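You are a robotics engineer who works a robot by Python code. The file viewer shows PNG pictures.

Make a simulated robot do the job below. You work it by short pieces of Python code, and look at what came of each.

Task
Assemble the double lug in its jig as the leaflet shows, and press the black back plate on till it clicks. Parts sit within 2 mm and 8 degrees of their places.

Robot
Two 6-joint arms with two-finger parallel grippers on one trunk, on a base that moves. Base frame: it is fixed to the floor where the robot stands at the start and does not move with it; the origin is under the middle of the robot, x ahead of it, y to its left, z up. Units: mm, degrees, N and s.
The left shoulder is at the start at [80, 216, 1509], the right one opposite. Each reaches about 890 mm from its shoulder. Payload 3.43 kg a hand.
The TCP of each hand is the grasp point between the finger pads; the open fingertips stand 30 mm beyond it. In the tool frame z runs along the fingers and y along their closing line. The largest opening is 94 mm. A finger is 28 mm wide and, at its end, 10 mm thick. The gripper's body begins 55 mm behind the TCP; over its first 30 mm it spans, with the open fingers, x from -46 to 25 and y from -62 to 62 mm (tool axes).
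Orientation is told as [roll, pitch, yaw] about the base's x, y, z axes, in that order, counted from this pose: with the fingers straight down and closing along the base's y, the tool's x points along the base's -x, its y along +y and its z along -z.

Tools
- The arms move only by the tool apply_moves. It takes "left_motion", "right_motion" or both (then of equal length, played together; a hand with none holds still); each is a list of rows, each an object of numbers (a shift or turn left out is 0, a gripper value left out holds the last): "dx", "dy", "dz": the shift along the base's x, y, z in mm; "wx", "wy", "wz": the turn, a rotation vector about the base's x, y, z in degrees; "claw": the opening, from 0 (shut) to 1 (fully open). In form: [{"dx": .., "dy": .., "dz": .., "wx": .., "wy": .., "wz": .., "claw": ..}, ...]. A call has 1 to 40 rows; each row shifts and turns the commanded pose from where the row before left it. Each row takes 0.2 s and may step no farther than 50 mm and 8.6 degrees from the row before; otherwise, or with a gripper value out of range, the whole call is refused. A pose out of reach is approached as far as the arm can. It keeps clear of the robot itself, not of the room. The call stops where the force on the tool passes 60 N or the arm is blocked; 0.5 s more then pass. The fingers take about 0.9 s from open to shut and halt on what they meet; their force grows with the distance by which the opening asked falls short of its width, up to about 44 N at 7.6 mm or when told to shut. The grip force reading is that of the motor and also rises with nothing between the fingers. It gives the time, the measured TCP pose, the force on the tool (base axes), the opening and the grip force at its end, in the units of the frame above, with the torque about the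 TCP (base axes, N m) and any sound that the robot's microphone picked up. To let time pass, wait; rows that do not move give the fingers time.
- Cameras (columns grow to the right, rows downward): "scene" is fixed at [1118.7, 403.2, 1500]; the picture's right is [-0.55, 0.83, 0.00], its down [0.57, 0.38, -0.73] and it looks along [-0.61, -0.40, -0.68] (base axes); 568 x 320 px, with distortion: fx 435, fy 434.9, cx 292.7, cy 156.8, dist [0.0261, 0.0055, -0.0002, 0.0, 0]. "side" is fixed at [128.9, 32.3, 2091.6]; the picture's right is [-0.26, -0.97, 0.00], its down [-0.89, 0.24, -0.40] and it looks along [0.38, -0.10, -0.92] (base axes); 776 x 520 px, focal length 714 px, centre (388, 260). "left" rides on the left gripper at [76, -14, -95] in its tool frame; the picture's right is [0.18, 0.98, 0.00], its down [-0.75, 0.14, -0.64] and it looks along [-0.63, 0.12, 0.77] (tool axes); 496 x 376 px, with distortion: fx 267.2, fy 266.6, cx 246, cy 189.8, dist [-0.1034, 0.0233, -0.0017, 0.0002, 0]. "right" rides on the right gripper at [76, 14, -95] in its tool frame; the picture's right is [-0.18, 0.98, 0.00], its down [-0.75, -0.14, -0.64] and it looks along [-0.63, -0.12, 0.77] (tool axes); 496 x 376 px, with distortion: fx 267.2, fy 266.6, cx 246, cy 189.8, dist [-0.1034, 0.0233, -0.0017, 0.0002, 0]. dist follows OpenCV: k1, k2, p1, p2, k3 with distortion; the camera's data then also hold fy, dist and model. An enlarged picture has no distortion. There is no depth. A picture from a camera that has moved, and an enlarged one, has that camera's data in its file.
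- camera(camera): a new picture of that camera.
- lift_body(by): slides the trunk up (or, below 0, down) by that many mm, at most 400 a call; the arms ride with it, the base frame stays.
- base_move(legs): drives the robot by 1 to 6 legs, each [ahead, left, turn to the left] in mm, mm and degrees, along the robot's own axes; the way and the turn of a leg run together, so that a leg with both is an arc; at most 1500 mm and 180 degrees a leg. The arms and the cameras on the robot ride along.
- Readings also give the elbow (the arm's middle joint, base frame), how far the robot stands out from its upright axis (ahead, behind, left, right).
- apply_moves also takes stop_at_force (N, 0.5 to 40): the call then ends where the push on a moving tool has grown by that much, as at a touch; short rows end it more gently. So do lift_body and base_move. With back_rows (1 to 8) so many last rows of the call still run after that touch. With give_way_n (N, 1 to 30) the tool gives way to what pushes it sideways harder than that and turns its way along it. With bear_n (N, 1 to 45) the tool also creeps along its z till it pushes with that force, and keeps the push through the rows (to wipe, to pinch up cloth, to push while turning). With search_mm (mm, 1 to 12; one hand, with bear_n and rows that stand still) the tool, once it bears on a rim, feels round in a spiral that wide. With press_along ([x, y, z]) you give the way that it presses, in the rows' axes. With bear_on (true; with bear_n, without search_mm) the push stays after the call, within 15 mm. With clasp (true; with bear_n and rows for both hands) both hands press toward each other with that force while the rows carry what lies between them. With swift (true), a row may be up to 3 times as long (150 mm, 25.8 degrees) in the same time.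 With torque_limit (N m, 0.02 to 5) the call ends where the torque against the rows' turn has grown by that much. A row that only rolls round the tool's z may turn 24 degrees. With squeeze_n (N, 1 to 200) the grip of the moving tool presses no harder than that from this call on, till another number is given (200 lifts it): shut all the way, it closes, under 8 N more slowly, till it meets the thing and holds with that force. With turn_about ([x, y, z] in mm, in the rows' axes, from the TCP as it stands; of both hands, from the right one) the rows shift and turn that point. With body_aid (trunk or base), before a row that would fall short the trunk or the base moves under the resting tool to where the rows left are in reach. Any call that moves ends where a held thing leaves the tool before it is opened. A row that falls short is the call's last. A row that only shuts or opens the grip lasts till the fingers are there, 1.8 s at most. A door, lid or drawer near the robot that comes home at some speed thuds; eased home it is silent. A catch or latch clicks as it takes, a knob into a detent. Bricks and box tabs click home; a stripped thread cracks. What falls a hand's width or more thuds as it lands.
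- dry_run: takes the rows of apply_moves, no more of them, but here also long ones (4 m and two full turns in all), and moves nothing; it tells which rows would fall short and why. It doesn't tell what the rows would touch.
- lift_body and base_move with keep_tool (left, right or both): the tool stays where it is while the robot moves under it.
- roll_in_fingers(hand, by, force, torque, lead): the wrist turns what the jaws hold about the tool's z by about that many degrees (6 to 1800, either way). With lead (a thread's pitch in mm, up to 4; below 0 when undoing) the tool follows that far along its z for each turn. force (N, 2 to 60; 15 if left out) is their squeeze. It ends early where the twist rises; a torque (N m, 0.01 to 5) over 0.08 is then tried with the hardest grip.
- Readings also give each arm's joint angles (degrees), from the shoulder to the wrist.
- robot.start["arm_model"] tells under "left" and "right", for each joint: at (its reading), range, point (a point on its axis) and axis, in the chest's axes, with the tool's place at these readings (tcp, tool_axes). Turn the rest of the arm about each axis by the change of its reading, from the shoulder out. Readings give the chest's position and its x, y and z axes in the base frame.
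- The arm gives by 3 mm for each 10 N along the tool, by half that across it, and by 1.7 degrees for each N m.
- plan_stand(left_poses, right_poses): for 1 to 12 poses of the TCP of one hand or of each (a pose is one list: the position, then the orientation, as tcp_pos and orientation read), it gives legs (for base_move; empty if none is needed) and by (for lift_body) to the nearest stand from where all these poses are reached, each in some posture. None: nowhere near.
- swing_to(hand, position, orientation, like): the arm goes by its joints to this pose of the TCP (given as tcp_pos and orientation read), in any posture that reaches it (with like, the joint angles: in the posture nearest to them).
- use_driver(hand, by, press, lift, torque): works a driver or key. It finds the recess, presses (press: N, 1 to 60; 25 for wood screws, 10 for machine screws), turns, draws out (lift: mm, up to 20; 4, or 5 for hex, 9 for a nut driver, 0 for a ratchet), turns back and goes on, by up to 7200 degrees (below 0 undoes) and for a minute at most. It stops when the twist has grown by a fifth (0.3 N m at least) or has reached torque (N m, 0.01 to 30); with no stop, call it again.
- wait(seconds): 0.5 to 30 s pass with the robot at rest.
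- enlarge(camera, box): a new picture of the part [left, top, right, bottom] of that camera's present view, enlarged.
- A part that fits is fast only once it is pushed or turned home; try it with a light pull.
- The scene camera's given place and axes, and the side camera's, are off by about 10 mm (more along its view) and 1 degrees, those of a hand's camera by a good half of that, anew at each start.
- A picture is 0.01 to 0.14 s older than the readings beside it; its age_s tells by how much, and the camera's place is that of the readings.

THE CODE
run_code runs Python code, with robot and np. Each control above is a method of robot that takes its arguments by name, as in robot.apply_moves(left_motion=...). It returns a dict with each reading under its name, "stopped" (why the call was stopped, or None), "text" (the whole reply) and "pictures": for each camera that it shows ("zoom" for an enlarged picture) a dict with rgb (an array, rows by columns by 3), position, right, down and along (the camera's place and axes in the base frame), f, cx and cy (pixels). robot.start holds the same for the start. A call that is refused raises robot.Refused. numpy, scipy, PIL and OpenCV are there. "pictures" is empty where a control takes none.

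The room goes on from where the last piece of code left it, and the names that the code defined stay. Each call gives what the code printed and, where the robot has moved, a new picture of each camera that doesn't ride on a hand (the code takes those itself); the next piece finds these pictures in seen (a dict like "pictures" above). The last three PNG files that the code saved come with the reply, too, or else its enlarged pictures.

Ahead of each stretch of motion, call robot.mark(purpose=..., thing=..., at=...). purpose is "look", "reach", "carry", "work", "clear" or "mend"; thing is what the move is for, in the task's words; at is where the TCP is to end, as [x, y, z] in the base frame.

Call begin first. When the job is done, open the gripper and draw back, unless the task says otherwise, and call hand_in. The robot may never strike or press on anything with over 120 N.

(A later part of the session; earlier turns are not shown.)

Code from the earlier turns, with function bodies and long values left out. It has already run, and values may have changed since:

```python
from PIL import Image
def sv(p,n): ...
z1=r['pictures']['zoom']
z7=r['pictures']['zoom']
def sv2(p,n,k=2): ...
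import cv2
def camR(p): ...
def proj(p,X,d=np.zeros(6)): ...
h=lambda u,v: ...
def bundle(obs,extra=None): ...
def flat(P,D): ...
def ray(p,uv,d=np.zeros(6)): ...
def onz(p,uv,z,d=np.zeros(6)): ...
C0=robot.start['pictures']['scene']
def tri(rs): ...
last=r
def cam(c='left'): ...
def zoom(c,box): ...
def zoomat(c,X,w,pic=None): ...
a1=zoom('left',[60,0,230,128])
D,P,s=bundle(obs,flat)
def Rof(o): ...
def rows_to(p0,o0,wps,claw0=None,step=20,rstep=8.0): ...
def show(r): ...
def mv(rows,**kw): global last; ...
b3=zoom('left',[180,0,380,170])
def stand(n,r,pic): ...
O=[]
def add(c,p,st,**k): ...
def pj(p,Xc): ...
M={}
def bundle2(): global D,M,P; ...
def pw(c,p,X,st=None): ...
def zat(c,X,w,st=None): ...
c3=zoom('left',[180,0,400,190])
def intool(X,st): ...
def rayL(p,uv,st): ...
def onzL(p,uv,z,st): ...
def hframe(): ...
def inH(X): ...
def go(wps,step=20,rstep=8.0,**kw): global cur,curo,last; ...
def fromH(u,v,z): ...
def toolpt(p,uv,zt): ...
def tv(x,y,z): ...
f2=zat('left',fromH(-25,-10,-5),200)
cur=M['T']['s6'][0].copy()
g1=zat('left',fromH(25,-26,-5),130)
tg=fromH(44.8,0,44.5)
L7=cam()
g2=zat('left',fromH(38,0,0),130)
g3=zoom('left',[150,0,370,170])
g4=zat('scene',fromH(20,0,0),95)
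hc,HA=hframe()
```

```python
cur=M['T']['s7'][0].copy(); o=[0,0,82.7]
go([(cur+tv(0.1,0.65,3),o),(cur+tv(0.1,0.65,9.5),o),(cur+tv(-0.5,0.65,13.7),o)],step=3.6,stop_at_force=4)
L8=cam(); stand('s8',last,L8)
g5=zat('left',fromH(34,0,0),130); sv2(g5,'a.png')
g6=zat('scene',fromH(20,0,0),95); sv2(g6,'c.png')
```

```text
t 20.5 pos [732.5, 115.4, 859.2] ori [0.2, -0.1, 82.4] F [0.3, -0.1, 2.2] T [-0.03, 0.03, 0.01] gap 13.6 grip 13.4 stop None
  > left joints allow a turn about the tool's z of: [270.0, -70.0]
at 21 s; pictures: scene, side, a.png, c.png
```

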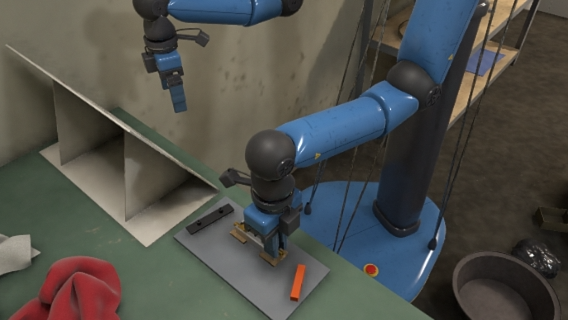

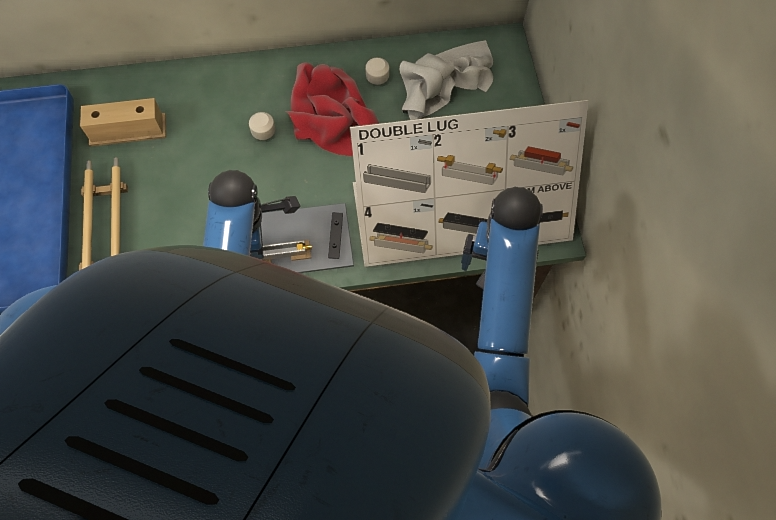

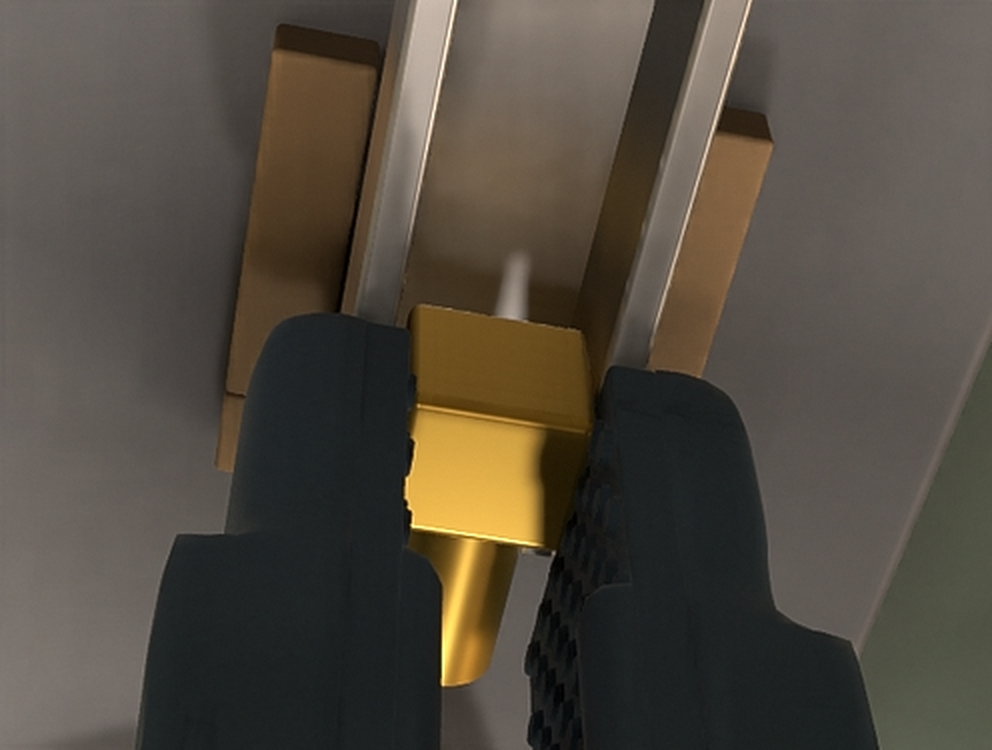

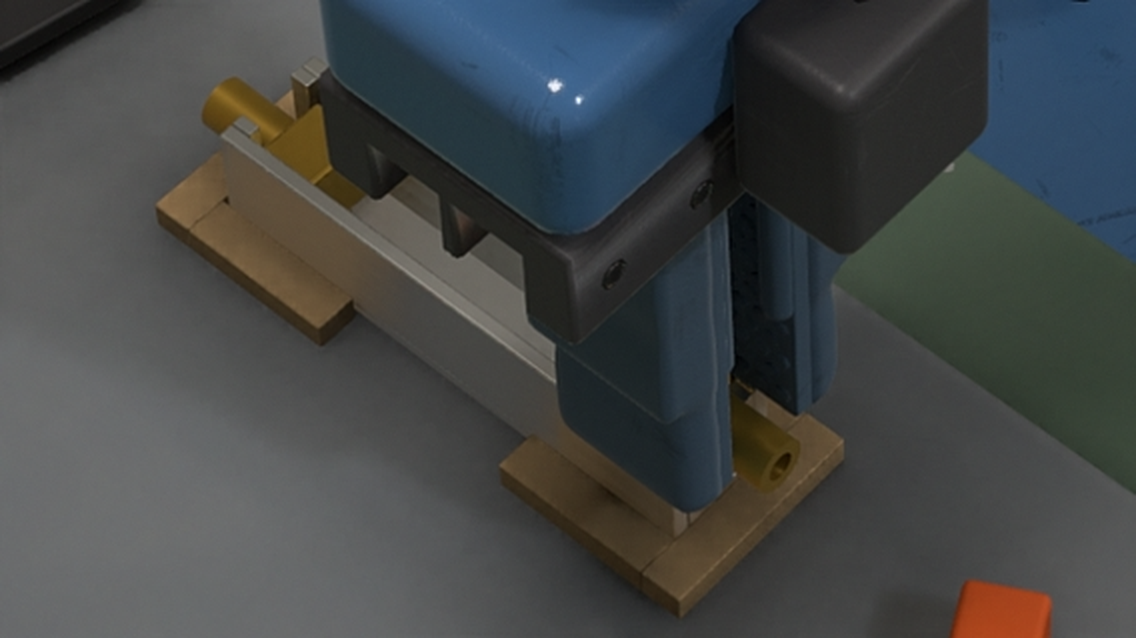

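```python
add('left',g5,'s8',jiFL=(272,47),jiNL=(774,142)); add('scene',g6,'s8',Fmp=(796,417))
bundle2(); hc,HA=hframe()
q=inH(M['T']['s8'][0]); print('TCP in H',q, 'rib end',toolpt(g5,(540,554),q[2]),'head',toolpt(g5,(540,548),25.9))
cur=M['T']['s8'][0].copy()
if q[0]>44.7:
    robot.mark(purpose='clear',thing='second brass nut',at=[float(x) for x in cur])
    mv([dict(claw=24/94)])
    g7=zat('left',fromH(34,0,0),130); sv2(g7,'a.png')
    g8=zoom('left',[130,0,390,200]); sv2(g8,'b.png')
for k in ['oNL','oNR','oFL','oFR']: print(k,P[k])
```

```text
cost 87.2 mount [ 85.85 -17.81 -97.06] [-0.42 -0.58  0.41] w 13.69 y0 0.68 bad [('hNR', 'side', None, np.float64(3.8)), ('hNL', 'left', 's0', np.float64(3.7)), ('hFR', 'left', 's0', np.float64(3.9)), ('jNL', 'left', 's0', np.float64(2.7))]
s0 [ 534.33  349.71 1072.07] [-0.07 -0.09 -0.13  0.04  0.01 -0.03]
s1 [808.09 133.   972.41] [ 0.09 -1.1   0.21 -0.01 -0.01  0.12]
s2 [799.24 134.51 865.12] [-0.46  0.21  0.02  0.02  0.04 -0.  ]
s3 [796.14 135.76 846.05] [ 0.54 -0.54 -0.05 -0.   -0.02 -0.02]
s4 [721.98  37.64 874.22] [ 0.08 -0.26 -0.58 -0.    0.02 -0.01]
s5 [722.38  37.78 859.66] [ 0.38 -0.12  0.26 -0.03 -0.01  0.01]
s6 [697.46 106.82 865.37] [-0.34  0.32 -0.53  0.03 -0.03 -0.02]
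s7 [733.19 115.32 873.42] [-0.81 -1.48  0.02 -0.01  0.02 -0.01]
s8 [731.91 115.85 859.89] [-0.59  0.45  0.69 -0.01 -0.01 -0.  ]
TCP in H [44.82 -0.54 30.95] rib end [-4.64  6.32 30.95] head [-0.53  5.25 25.9 ]
t 21.3 pos [732.5, 115.3, 859.2] ori [0.1, -0.1, 82.4] F [-1.2, -0.9, 0.3] T [-0.02, -0.03, -0.01] gap 24.3 grip 0.1 stop None
  > left joints allow a turn about the tool's z of: [270.0, -70.0]
oNL [725.83 176.71 819.75]
oNR [730.29 164.19 819.72]
oFL [786.82 200.09 819.81]
oFR [791.61 187.31 819.74]
at 21 s; pictures: scene, side, a.png, b.png
```

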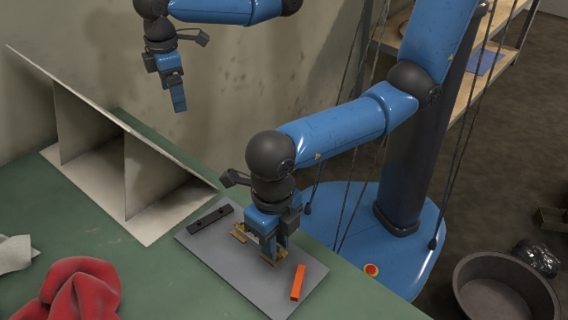

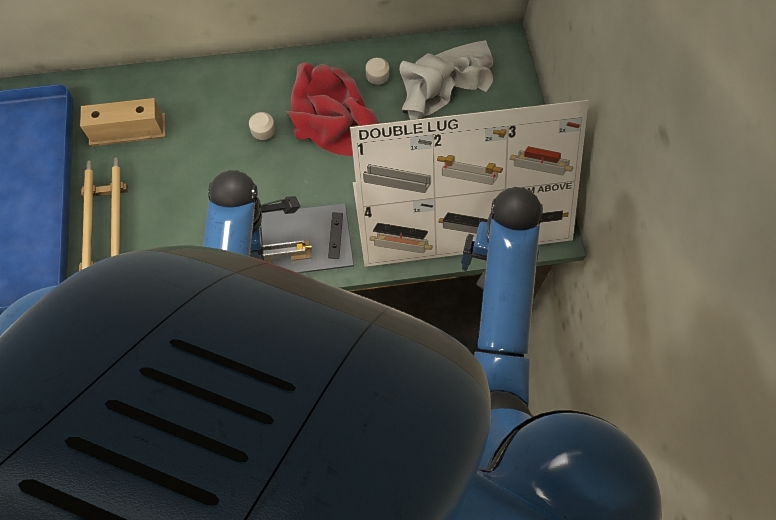

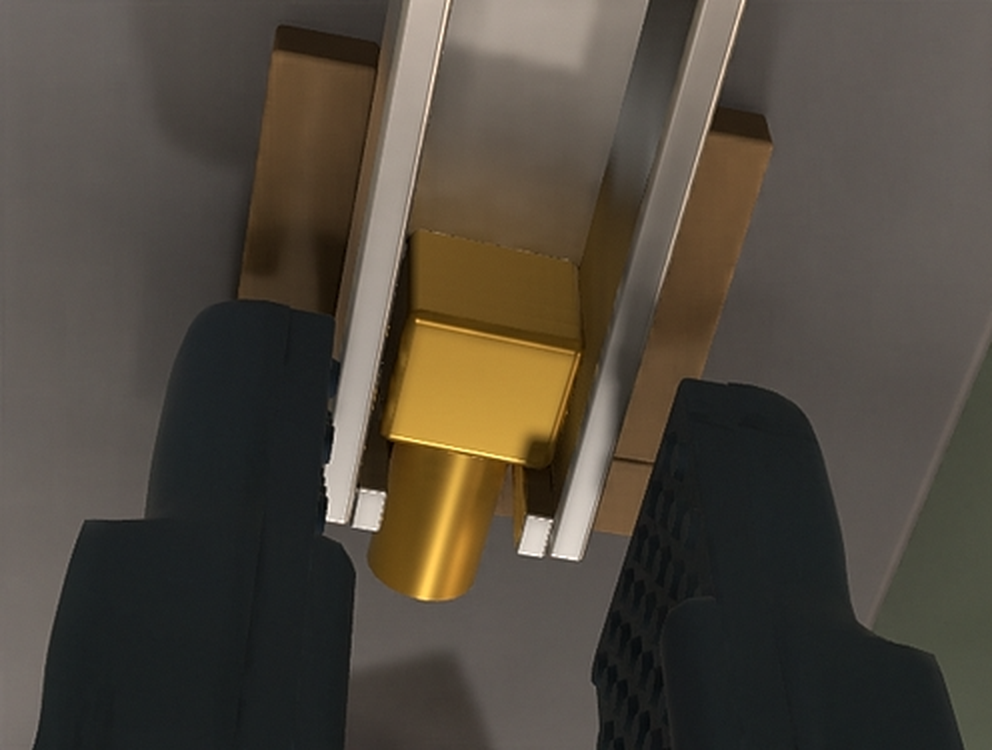

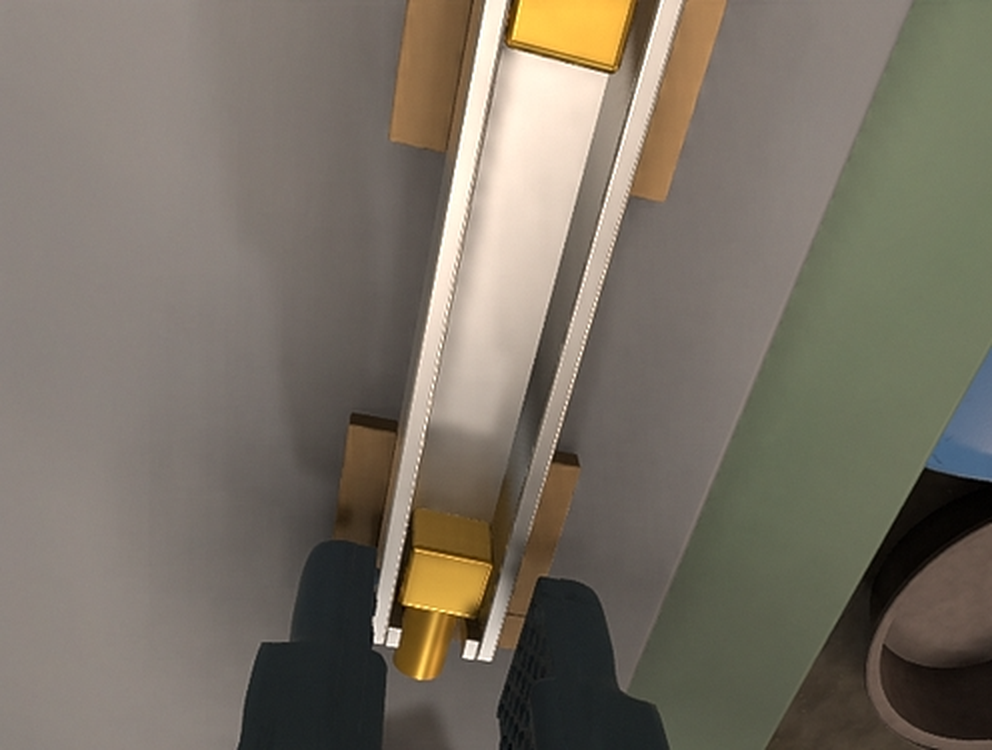

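```python
for uv in [(505,45),(617,75),(410,545),(493,557)]: print('nut',inH(onzL(g8,uv,hc[2]-6,'s8')))
for uv in [(410,312),(584,341),(549,470),(382,441)]: print('nut',inH(onzL(g7,uv,hc[2]-6,'s8')))
for uv in [(413,229),(578,260)]: print('nut bottom',inH(onzL(g7,uv,hc[2]-20,'s8')))
for uv in [(357,488),(386,491),(527,515),(552,518),(582,560)]: print('rib',inH(onzL(g7,uv,hc[2],'s8')))
oc=np.mean([P[k] for k in ['oNL','oNR','oFL','oFR']],0)
robot.mark(purpose='reach',thing='orange block',at=[float(x) for x in oc+[0,0,26]])
go([(cur+[0.5,1,9],o),(oc+[-2,-4,47],[0,0,26]),(oc+[0,0,40],[0,0,20.8])])
L9=cam(); stand('s9',last,L9)
h1=zat('left',oc+[-5,-2,0],200); sv2(h1,'a.png')
h2=zoom('left',[0,0,260,197]); sv2(h2,'b.png')
h3=zat('scene',fromH(0,0,0),95); sv2(h3,'c.png')
```

```text
nut [-33.76   7.3   -6.  ]
nut [-33.51  -6.49  -6.  ]
nut [33.52  6.8  -6.  ]
nut [33.12 -6.94 -6.  ]
nut [33.62  6.39 -6.  ]
nut [33.56 -7.06 -6.  ]
nut [45.57 -7.01 -6.  ]
nut [45.39  6.56 -6.  ]
nut bottom [ 33.94   6.34 -20.  ]
nut bottom [ 34.11  -7.4  -20.  ]
rib [46.09  8.21  0.  ]
rib [45.95  5.98  0.  ]
rib [46.09 -5.15  0.  ]
rib [46.   -7.12  0.  ]
rib [ 49.51 -10.34   0.  ]
t 23.7 pos [759.0, 183.4, 859.3] ori [-0.2, 0.0, 20.6] F [0.0, -1.3, -0.2] T [-0.02, 0.01, 0.0] gap 24.3 grip 0.0 stop None
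  > left joints allow a turn about the tool's z of: [200.0, -140.0]
at 24 s; pictures: scene, side, a.png, b.png, c.png
```

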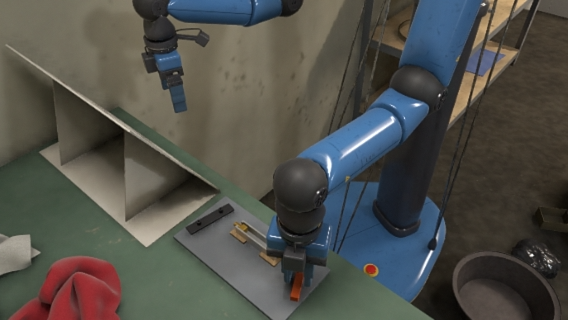

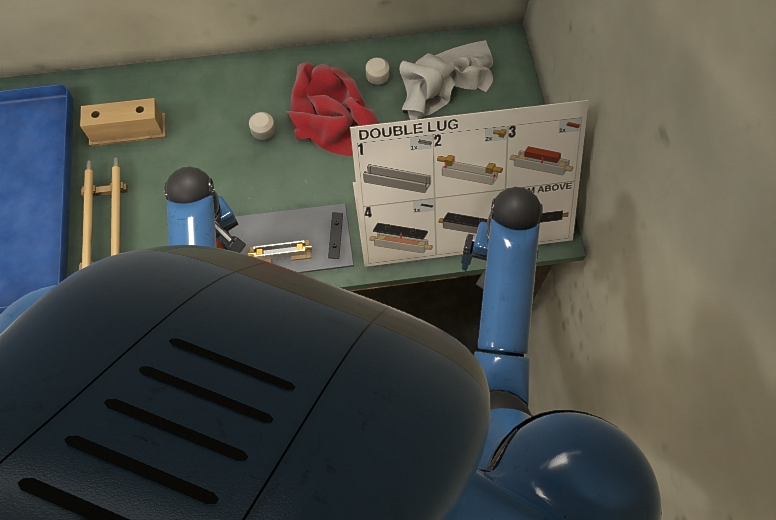

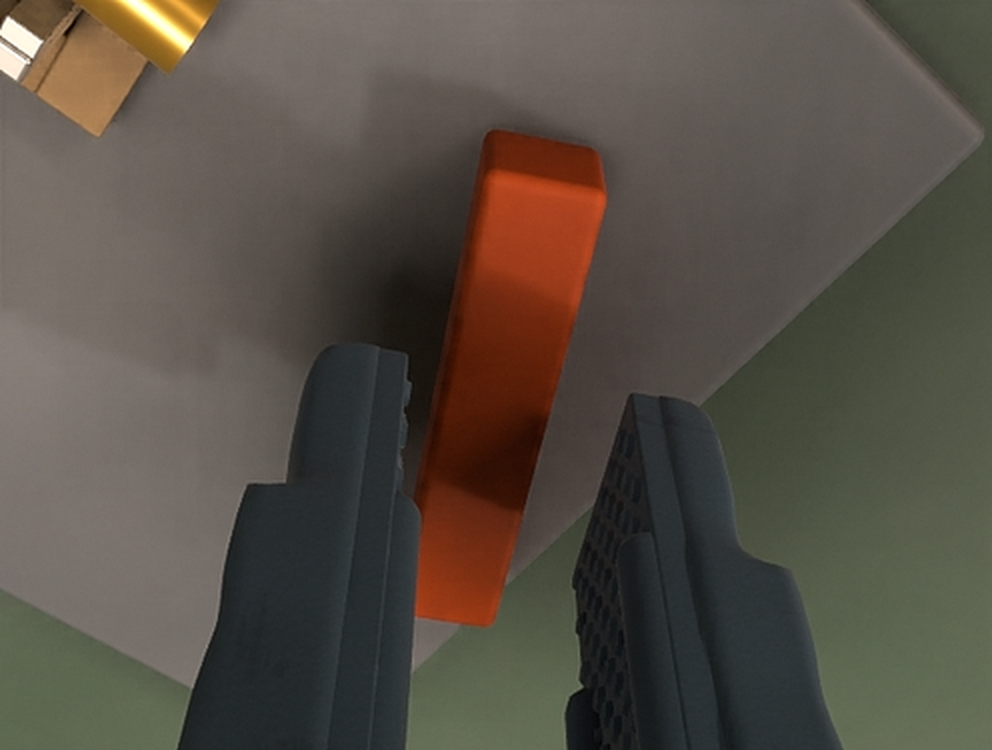

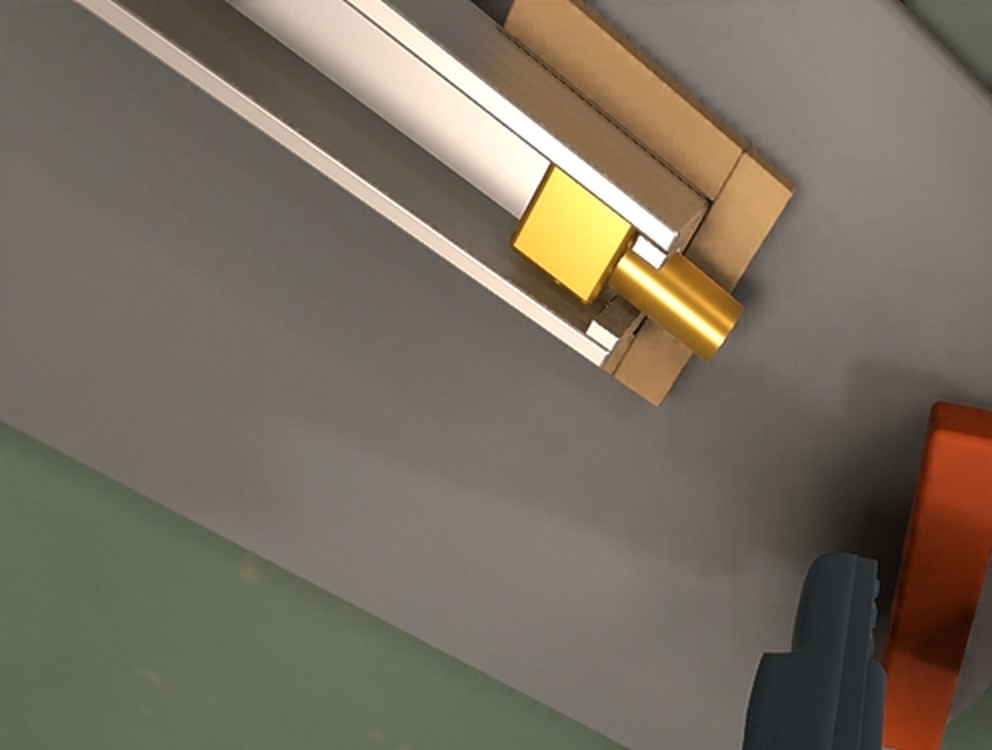

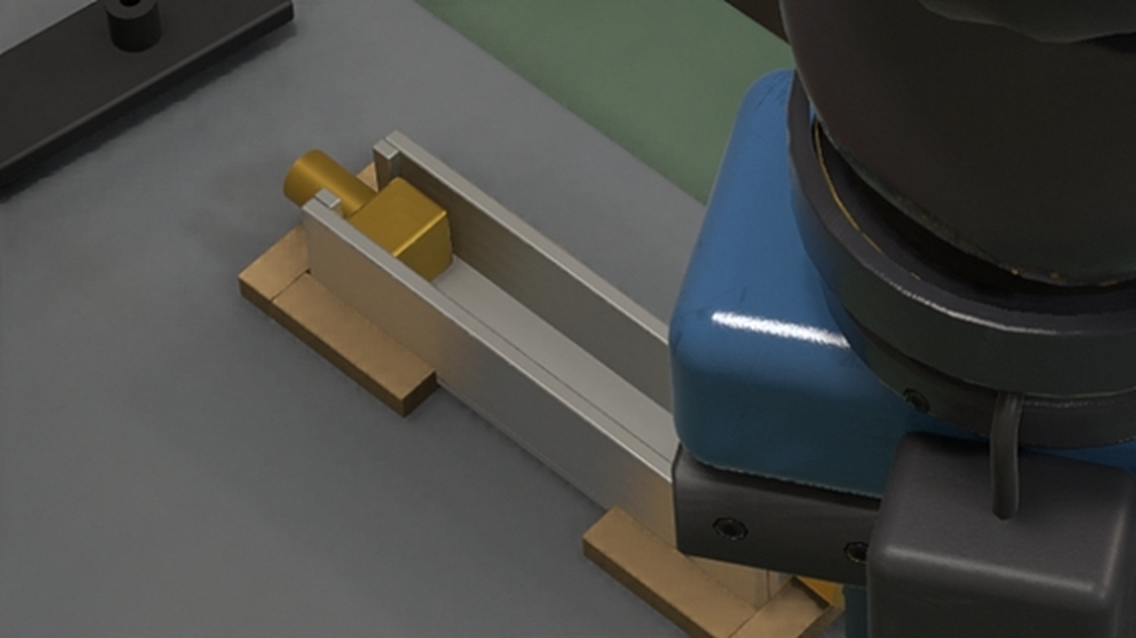

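```python
add('left',h1,'s9',jFL=(99,137),oNR=(484,169),oNL=(608,193),oFL=(494,628),mNL=(986,135),Fpm=(409,354),Fpp=(631,392))
add('left',h2,'s9',jFL=(657,406),jNL=(794,193))
bundle2(); hc,HA=hframe()
for k in ['oNL','oNR','oFL','oFR']: print(k,P[k],intool(P[k],'s9'))
print('bottom',intool(onzL(h1,(486,127),806,'s9'),'s9'),intool(onzL(h1,(600,149),806,'s9'),'s9'))
for uv in [(679,234),(601,368),(76,0)]: print('rim',inH(onzL(h2,uv,hc[2],'s9')))
for uv in [(510,245),(590,306),(553,164)]: print('nut',inH(onzL(h2,uv,hc[2]-6,'s9')))
```

```text
cost 91.3 mount [ 85.93 -17.84 -97.08] [-0.4  -0.58  0.41] w 13.7 y0 0.69 bad [('hNR', 'side', None, np.float64(3.8)), ('hNL', 'left', 's0', np.float64(3.7)), ('hFR', 'left', 's0', np.float64(3.9)), ('jNL', 'left', 's0', np.float64(2.7))]
s0 [ 534.31  349.9  1072.13] [-0.09  0.1  -0.07  0.04  0.01 -0.03]
s1 [808.17 133.11 972.5 ] [ 0.17 -0.99  0.3  -0.01 -0.01  0.12]
s2 [799.35 134.63 865.19] [-0.35  0.33  0.09  0.02  0.04 -0.01]
s3 [796.26 135.89 846.1 ] [ 0.66 -0.41  0.   -0.   -0.01 -0.03]
s4 [722.03  37.71 874.26] [ 0.13 -0.19 -0.54  0.    0.02 -0.01]
s5 [722.43  37.84 859.72] [ 0.43 -0.06  0.32 -0.03 -0.01  0.01]
s6 [697.52 106.93 865.41] [-0.28  0.43 -0.49  0.03 -0.03 -0.02]
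s7 [733.26 115.43 873.45] [-0.74 -1.37  0.05 -0.01  0.02 -0.01]
s8 [731.97 115.95 859.95] [-0.53  0.55  0.75 -0.01 -0.   -0.  ]
s9 [758.51 183.11 858.81] [-0.49 -0.29 -0.49 -0.02 -0.02  0.01]
oNL [725.92 176.91 819.82] [32.7   5.82 38.96]
oNR [730.47 164.28 819.81] [32.88 -7.6  39.02]
oFL [786.92 200.23 819.88] [-32.61   6.18  38.92]
oFR [791.72 187.44 819.81] [-32.6   -7.49  39.03]
bottom [32.23 -7.66 52.83] [32.33  6.1  52.78]
rim [ 49.91 -10.19   0.  ]
rim [49.8  11.24  0.  ]
rim [-12.4   11.21   0.  ]
nut [32.85  7.06 -6.  ]
nut [44.42  7.39 -6.  ]
nut [33.32 -5.26 -6.  ]
at 24 s; pictures: none, as the robot has not moved
```

```python
cur=M['T']['s9'][0].copy(); oo=[0,0,20.9]
go([(cur+tv(0,-0.75,8),oo),(cur+tv(0,-0.75,12.8),oo)],step=8.5)
mv([dict(claw=0)],squeeze_n=14)
i1=zat('left',oc+[-5,-2,0],200); sv2(i1,'a.png')
if 10<last['left_finger_gap']<15:
    tg=fromH(-0.25,0.3,45)
    robot.mark(purpose='carry',thing='orange block',at=[float(x) for x in fromH(-0.25,0.3,31.5)])
    go([(cur+[0,-1,18],oo),(cur+[-2,-8,34],[0,0,28]),(tg+[1,5,5],[0,0,77]),(tg,[0,0,82.6])])
    L10=cam(); stand('s10',last,L10)
    i2=zat('left',fromH(-32,0,0),140); sv2(i2,'b.png')
    i3=zat('scene',fromH(0,0,0),95); sv2(i3,'c.png')
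    i4=zat('left',fromH(30,0,0),140); sv2(i4,'a.png')
```

```text
t 24.4 pos [759.4, 183.6, 846.6] ori [-0.1, 0.0, 20.7] F [0.3, 0.2, -0.4] T [-0.01, -0.01, 0.02] gap 24.3 grip 0.1 stop None
  > left joints allow a turn about the tool's z of: [200.0, -140.0]
t 25.8 pos [759.0, 182.0, 848.2] ori [-0.1, 0.0, 20.7] F [0.4, -0.3, 1.2] T [0.04, 0.02, -0.02] gap 13.1 grip 11.2 stop None
  > left joints allow a turn about the tool's z of: [200.0, -140.0]
t 28.4 pos [727.5, 72.5, 874.7] ori [-0.1, -0.2, 82.4] F [-0.2, -0.1, -0.3] T [0.03, 0.02, 0.01] gap 13.1 grip 11.6 stop None
  > left joints allow a turn about the tool's z of: [280.0, -60.0]
at 28 s; pictures: scene, side, b.png, c.png, a.png
```

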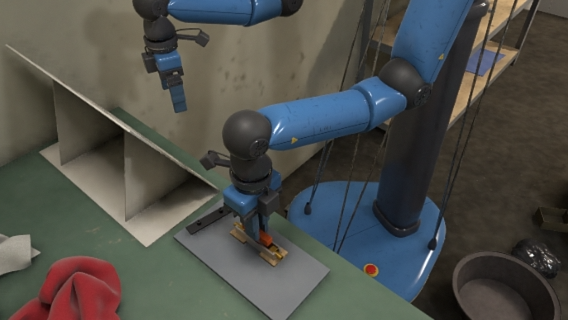

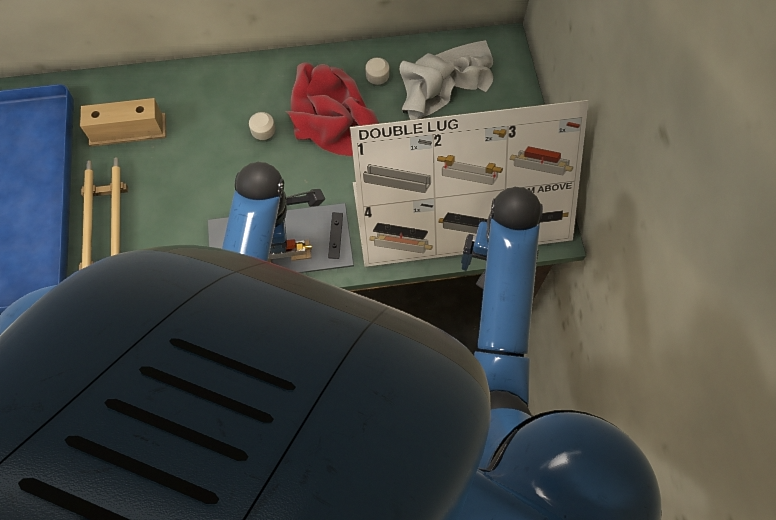

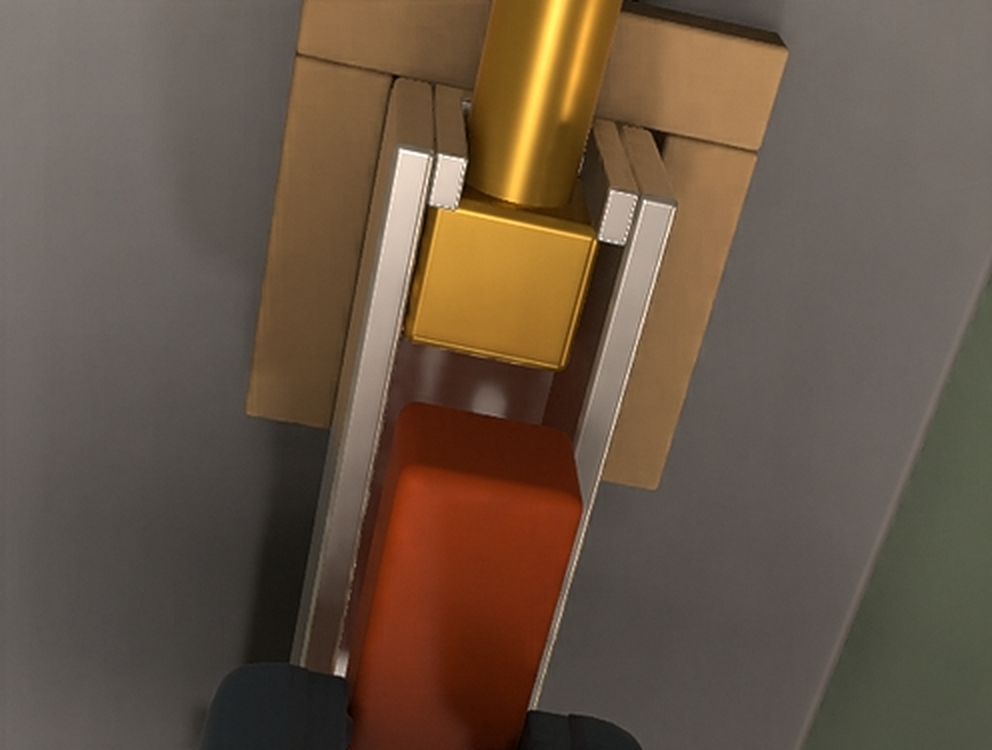

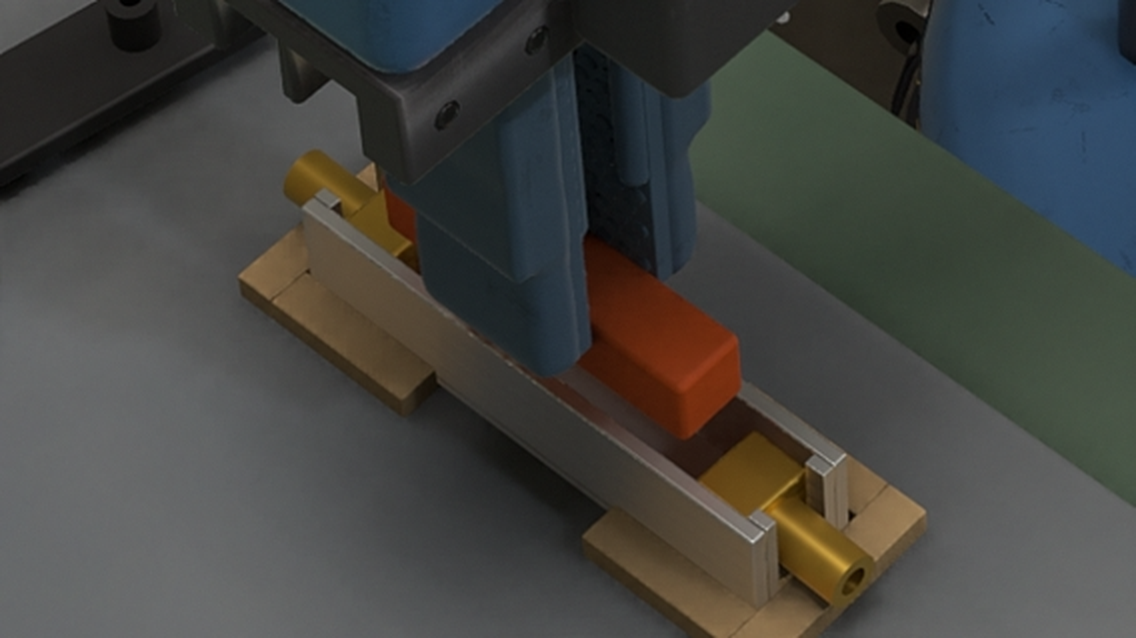

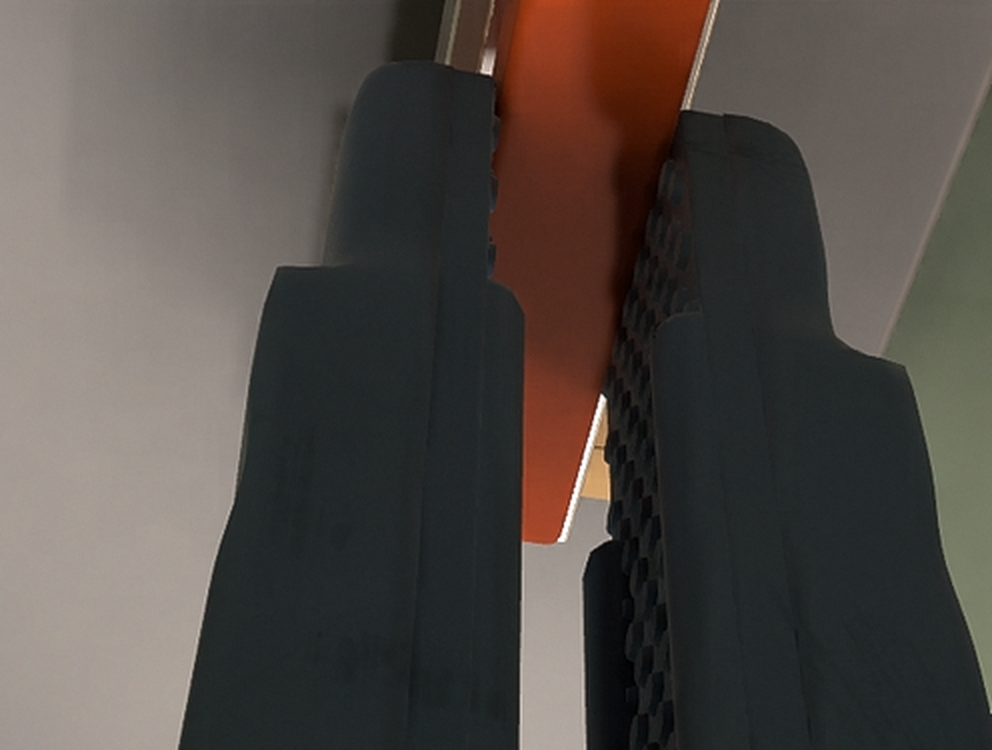

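```python
add('left',i2,'s10',jNR=(789,49),jiFR=(246,414),jiNR=(656,490),TbNR=(397,470),TbNL=(585,501),aF=(404,341),aN=(567,373),kFR=(397,146),kNR=(677,205))
add('left',i4,'s10',Fpm=(496,77),Fpp=(681,110),TbFL=(556,546))
add('scene',i3,'s10',Fmp=(662,281),TbFL=(741,337),TbFR=(682,389),bN=(754,431),bF=(697,481),kNL=(847,457),kFL=(754,545),kFR=(302,206))
add('scene',h3,None,aN=(447,212),kNR=(398,130))
add('left',g8,'s8',aF=(505,45),aN=(617,75)); add('left',g7,'s8',bF=(410,312),bN=(584,341),kNL=(582,561))
add('left',h2,'s9',bF=(510,245),kNL=(679,234),kFL=(601,368))
bundle2(); hc,HA=hframe()
for k in ['TbNR','TbNL','TbFL','TbFR']: print(k,P[k])
for k in ['aF','aN','bF','bN','kFR','kNR','kFL','kNL']: print(k,intool(P[k],'s10'),inH(P[k]))
print('block near top',toolpt(i2,(397,470),25.9),toolpt(i2,(585,501),25.9),'bottom',toolpt(i2,(401,400),39.9),toolpt(i2,(570,430),39.9),'far',toolpt(i4,(545,544),25.9))
```

```text
cost 98.0 mount [ 85.92 -17.82 -97.04] [-0.41 -0.56  0.4 ] w 13.72 y0 0.71 bad [('hNR', 'side', None, np.float64(3.8)), ('hNL', 'left', 's0', np.float64(3.7)), ('hFR', 'left', 's0', np.float64(3.9)), ('jNL', 'left', 's0', np.float64(2.7))]
s0 [ 534.45  350.   1072.11] [ 0.05  0.2  -0.09  0.04  0.01 -0.03]
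s1 [808.26 133.15 972.47] [ 0.26 -0.95  0.27 -0.   -0.01  0.12]
s2 [799.42 134.68 865.14] [-0.28  0.38  0.04  0.03  0.05 -0.01]
s3 [796.32 135.94 846.06] [ 0.72 -0.36 -0.04 -0.   -0.01 -0.03]
s4 [722.06  37.78 874.22] [ 0.16 -0.12 -0.58  0.    0.02 -0.01]
s5 [722.45  37.89 859.7 ] [ 0.45 -0.01  0.3  -0.03 -0.01  0.01]
s6 [697.57 107.05 865.35] [-0.23  0.55 -0.55  0.03 -0.03 -0.02]
s7 [733.3  115.55 873.42] [-0.7  -1.25  0.02 -0.01  0.02 -0.01]
s8 [732.03 116.04 859.98] [-0.47  0.64  0.78 -0.01 -0.   -0.01]
s9 [758.53 183.15 858.83] [-0.47 -0.25 -0.47 -0.02 -0.02  0.  ]
s10 [727.31  71.39 874.91] [-0.19 -1.11  0.21 -0.01 -0.    0.01]
TbNR [18.34 -4.3  61.14]
TbNL [26.41  9.92 43.21]
TbFL [-32.06   6.67  27.  ]
TbFR [-21.18   3.79  46.96]
aF [34.01 -6.88 50.12] [-33.86   7.4   -4.2 ]
aN [33.88  6.76 50.56] [-33.69  -6.24  -4.66]
bF [-32.87  -5.74  50.87] [33.02  6.46 -4.71]
bN [-32.99   7.61  51.36] [33.18 -6.89 -5.23]
kFR [ 49.75 -10.59  45.43] [-49.63  11.04   0.44]
kNR [49.62 11.09 46.21] [-49.43 -10.64  -0.37]
kFL [-49.68 -10.57  46.53] [49.8  11.34 -0.3 ]
kNL [-49.72  10.99  46.49] [ 49.9  -10.23  -0.3 ]
block near top [33.4  -7.31 25.9 ] [33.75  6.5  25.9 ] bottom [33.07 -6.92 39.9 ] [33.31  6.57 39.9 ] far [-30.95   5.39  25.9 ]
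at 28 s; pictures: none, as the robot has not moved
```

```python
O[:]=[x for x in O if x[0] not in ('TbNR','TbNL','TbFR')]
cur=M['T']['s10'][0].copy(); o=[0,0,82.7]
go([(cur+tv(-0.2,0.4,3.5),o),(cur+tv(-0.2,0.4,14.3),o)],step=3.7,stop_at_force=3)
L11=cam(); stand('s11',last,L11)
j1=zat('left',fromH(-32,0,0),140); sv2(j1,'b.png')
j2=zat('scene',fromH(0,0,0),95); sv2(j2,'c.png')
```

```text
t 30.0 pos [727.2, 71.2, 862.0] ori [-0.3, 0.1, 82.7] F [1.0, 0.5, 0.3] T [-0.01, -0.01, 0.02] gap 13.1 grip 12.0 stop stopped in row 4 (left hand): the force on the tool changed by as much as was asked; the commanded pose now lies on the row's line, as far along as the tool got
  > left joints allow a turn about the tool's z of: [280.0, -60.0]
  > stopped in row 4 (left hand): the force on the tool changed by as much as was asked; the commanded pose now lies on the row's line, as far along as the tool got
at 30 s; pictures: scene, side, b.png, c.png
```

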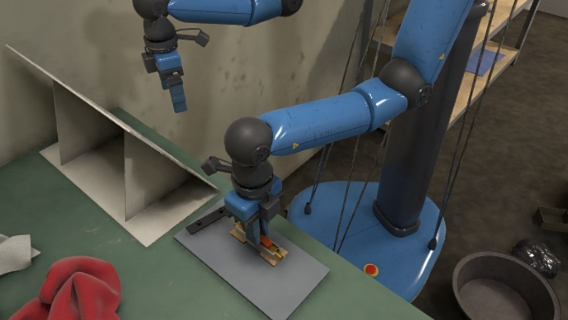

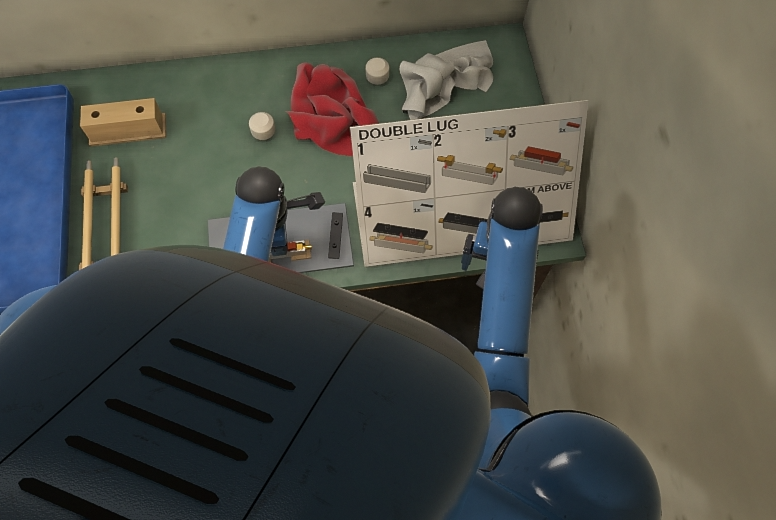

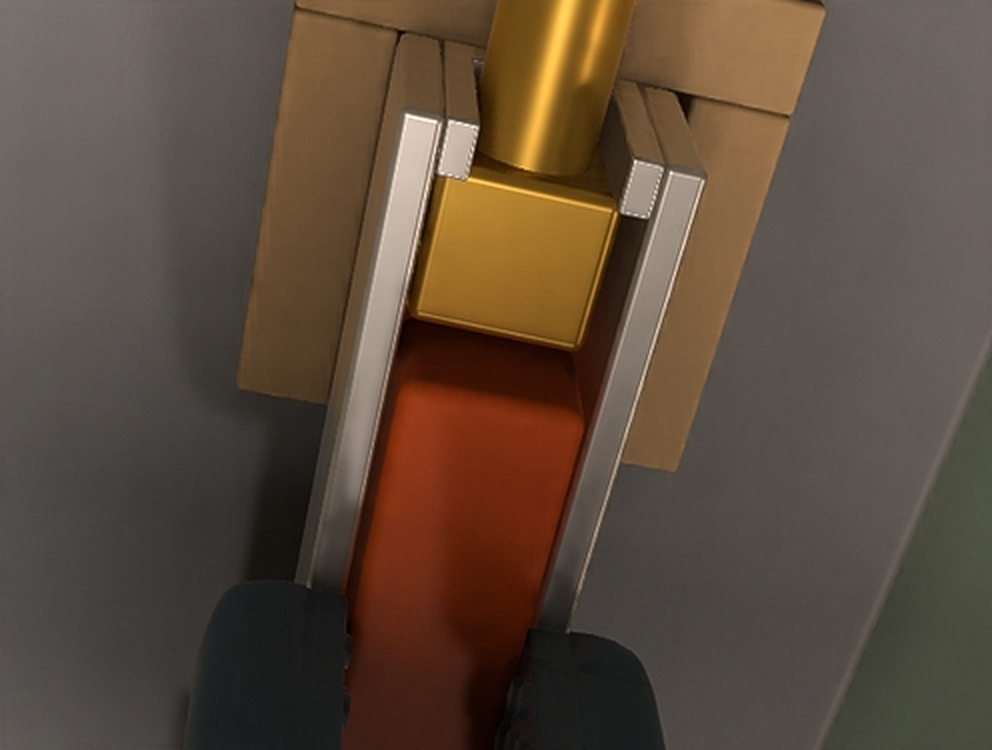

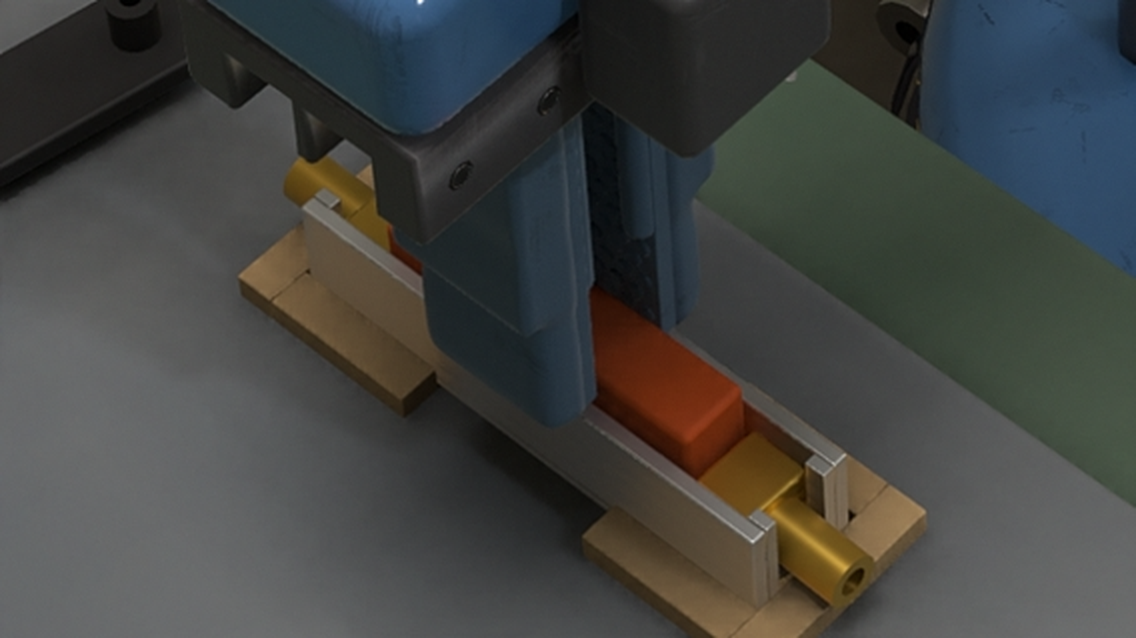

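```python
add('left',j1,'s11',jNR=(826,7),jiFR=(236,388),jiNR=(677,472),kFR=(403,109),kNR=(707,176))
add('scene',j2,'s11',Fmp=(667,333))
bundle2(); hc,HA=hframe()
print('TCP',inH(M['T']['s11'][0]))
for k in ['aF','aN','bF','bN']: print(k,intool(P[k],'s11'))
print('nut a now',inH(onzL(j1,(409,319),hc[2]-4.7,'s11')),inH(onzL(j1,(580,353),hc[2]-4.7,'s11')))
j3=zoom('left',[180,70,320,250]); 
# same-size views of the held block before and now
def warp(p,q):
    k=q['f']/p['f']; A=np.array([[k,0,q['cx']-k*p['cx']],[0,k,q['cy']-k*p['cy']]]); return cv2.warpAffine(np.asarray(p['rgb']).astype('uint8'),A,(496,375),flags=cv2.INTER_CUBIC)
j4=zat('left',fromH(22,0,0),140)
Image.fromarray(np.vstack([np.hstack([warp(i2,j1),np.asarray(j1['rgb']).astype('uint8')[:375]]),np.hstack([warp(i4,j4),np.asarray(j4['rgb']).astype('uint8')[:375]])])).save('a.png')
j5=zoom('side',[250,220,330,274]); sv(j5,'b.png')
```

```text
cost 101.1 mount [ 85.95 -17.83 -96.99] [-0.41 -0.56  0.4 ] w 13.77 y0 0.72 bad [('hNR', 'side', None, np.float64(3.8)), ('hNL', 'left', 's0', np.float64(3.7)), ('hFR', 'left', 's0', np.float64(3.9)), ('jNL', 'left', 's0', np.float64(2.7))]
s0 [ 534.42  350.01 1072.12] [ 0.02  0.21 -0.08  0.04  0.01 -0.03]
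s1 [808.26 133.11 972.51] [ 0.26 -0.99  0.31 -0.   -0.01  0.12]
s2 [799.41 134.64 865.16] [-0.29  0.34  0.06  0.03  0.05 -0.01]
s3 [796.32 135.9  846.07] [ 0.72 -0.4  -0.03 -0.   -0.01 -0.03]
s4 [722.03  37.74 874.24] [ 0.13 -0.16 -0.56  0.    0.02 -0.01]
s5 [722.42  37.85 859.72] [ 0.42 -0.05  0.32 -0.03 -0.01  0.01]
s6 [697.54 107.   865.37] [-0.26  0.5  -0.53  0.03 -0.03 -0.02]
s7 [733.28 115.5  873.44] [-0.72 -1.3   0.04 -0.01  0.02 -0.02]
s8 [732.01 115.98 860.  ] [-0.49  0.58  0.8  -0.01 -0.   -0.01]
s9 [758.52 183.12 858.84] [-0.48 -0.28 -0.46 -0.02 -0.02  0.  ]
s10 [727.27  71.33 874.94] [-0.23 -1.17  0.24 -0.01 -0.    0.  ]
s11 [727.26  71.52 861.86] [ 0.06  0.32 -0.14 -0.01 -0.01  0.03]
TCP [ 0.16  0.47 33.02]
aF [34.   -6.65 37.31]
aN [33.79  7.   37.71]
bF [-32.91  -5.88  37.72]
bN [-33.1    7.47  38.17]
nut a now [-33.6    7.17  -4.7 ] [-33.61  -6.25  -4.7 ]
at 30 s; pictures: a.png, b.png
```

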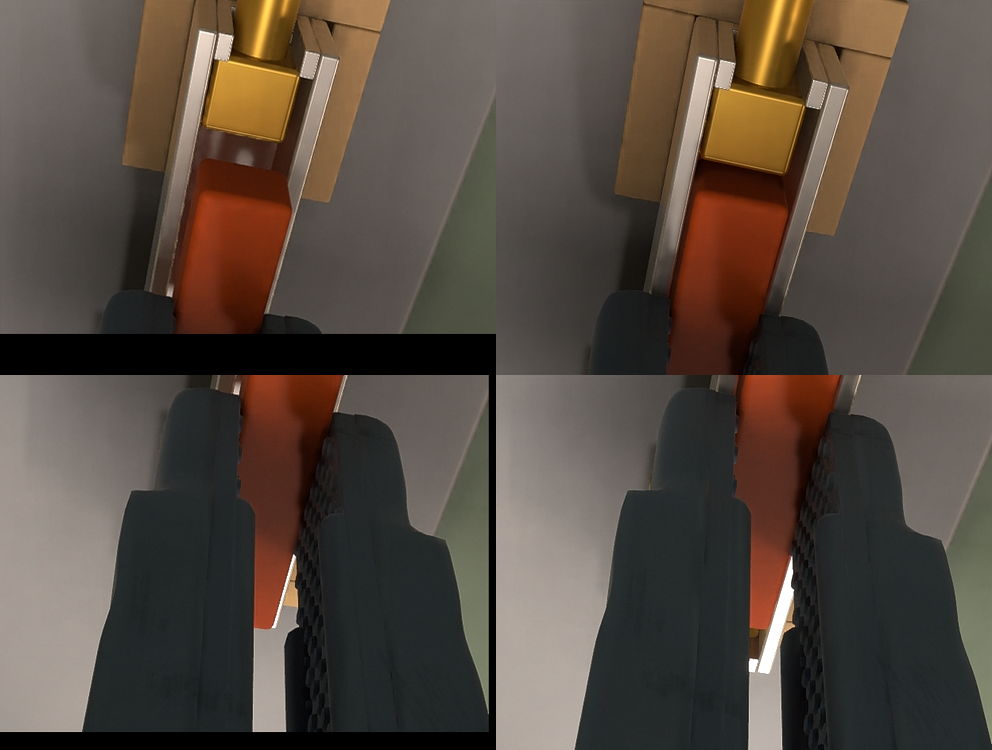

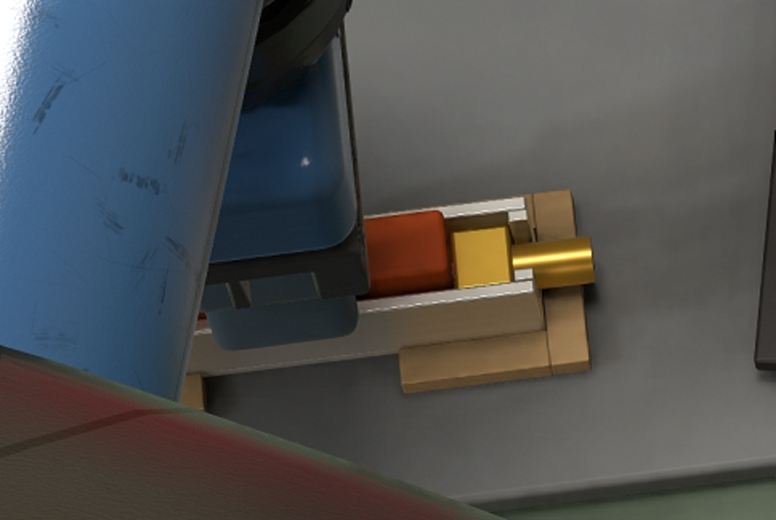

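```python
cur=M['T']['s11'][0].copy()
robot.mark(purpose='clear',thing='orange block',at=[float(x) for x in cur])
mv([dict(claw=31/94)])
k1=zoom('left',[130,40,390,240]); sv2(k1,'a.png')
k2=zat('scene',fromH(0,0,0),95); sv2(k2,'b.png')
for k in ['pFL','pFR','pNL','pNR','bossF','bossN','mFR','mNR']: print(k,P[k])
zt=799
bl=onz(z1,(76,510),zt,D['side']); tr,e=tri([ray(z1,(739,15),D['side']),ray(C0,(5,45),D['scene'])]); tl=onz(z1,(33,95),tr[2],D['side']); print('leaflet edge',bl,tl)
# size of the gripper's rail
for uv in [(183,503),(822,571),(115,641),(874,693)]: print(toolpt(L10,uv,-55), toolpt(L10,uv,-75))
t,Rt,_=M['T']['s11']
for uv in [(422,247),(690,158),(830,40)]: print(intool(onz(j2,h(*uv),t[2]+55,D['scene']),'s11'))
k3=zoom('scene',[170,100,330,270]); sv2(k3,'c.png')
```

```text
t 30.8 pos [727.1, 71.8, 863.2] ori [-0.3, 0.0, 82.7] F [-0.6, -0.4, -0.6] T [0.02, 0.02, -0.01] gap 31.5 grip 0.1 stop None
  > left joints allow a turn about the tool's z of: [280.0, -60.0]
pFL [783.61 -47.63 814.95]
pFR [777.14 -67.96 814.85]
pNL [689.27 -16.19 814.91]
pNR [682.64 -36.73 814.91]
bossF [756.95 -49.96 824.55]
bossN [709.59 -34.31 824.43]
mFR [802.19 -78.87 804.88]
mNR [664.54 -60.89 804.9 ]
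leaflet edge [658.47 -82.36 799.  ] [ 808.46 -101.27 1062.41]
[ 23.26 -46.73 -55.  ] [ 53.12 -32.96 -75.  ]
[ 23.69  47.74 -55.  ] [ 53.34  16.51 -75.  ]
[-27.15 -69.72 -55.  ] [ 26.72 -45.   -75.  ]
[-25.68  97.6  -55.  ] [ 27.49  42.62 -75.  ]
[-23.49 -47.68 -54.78]
[-41.5  -11.78 -55.01]
[-42.34  17.37 -55.16]
at 31 s; pictures: scene, side, a.png, b.png, c.png
```

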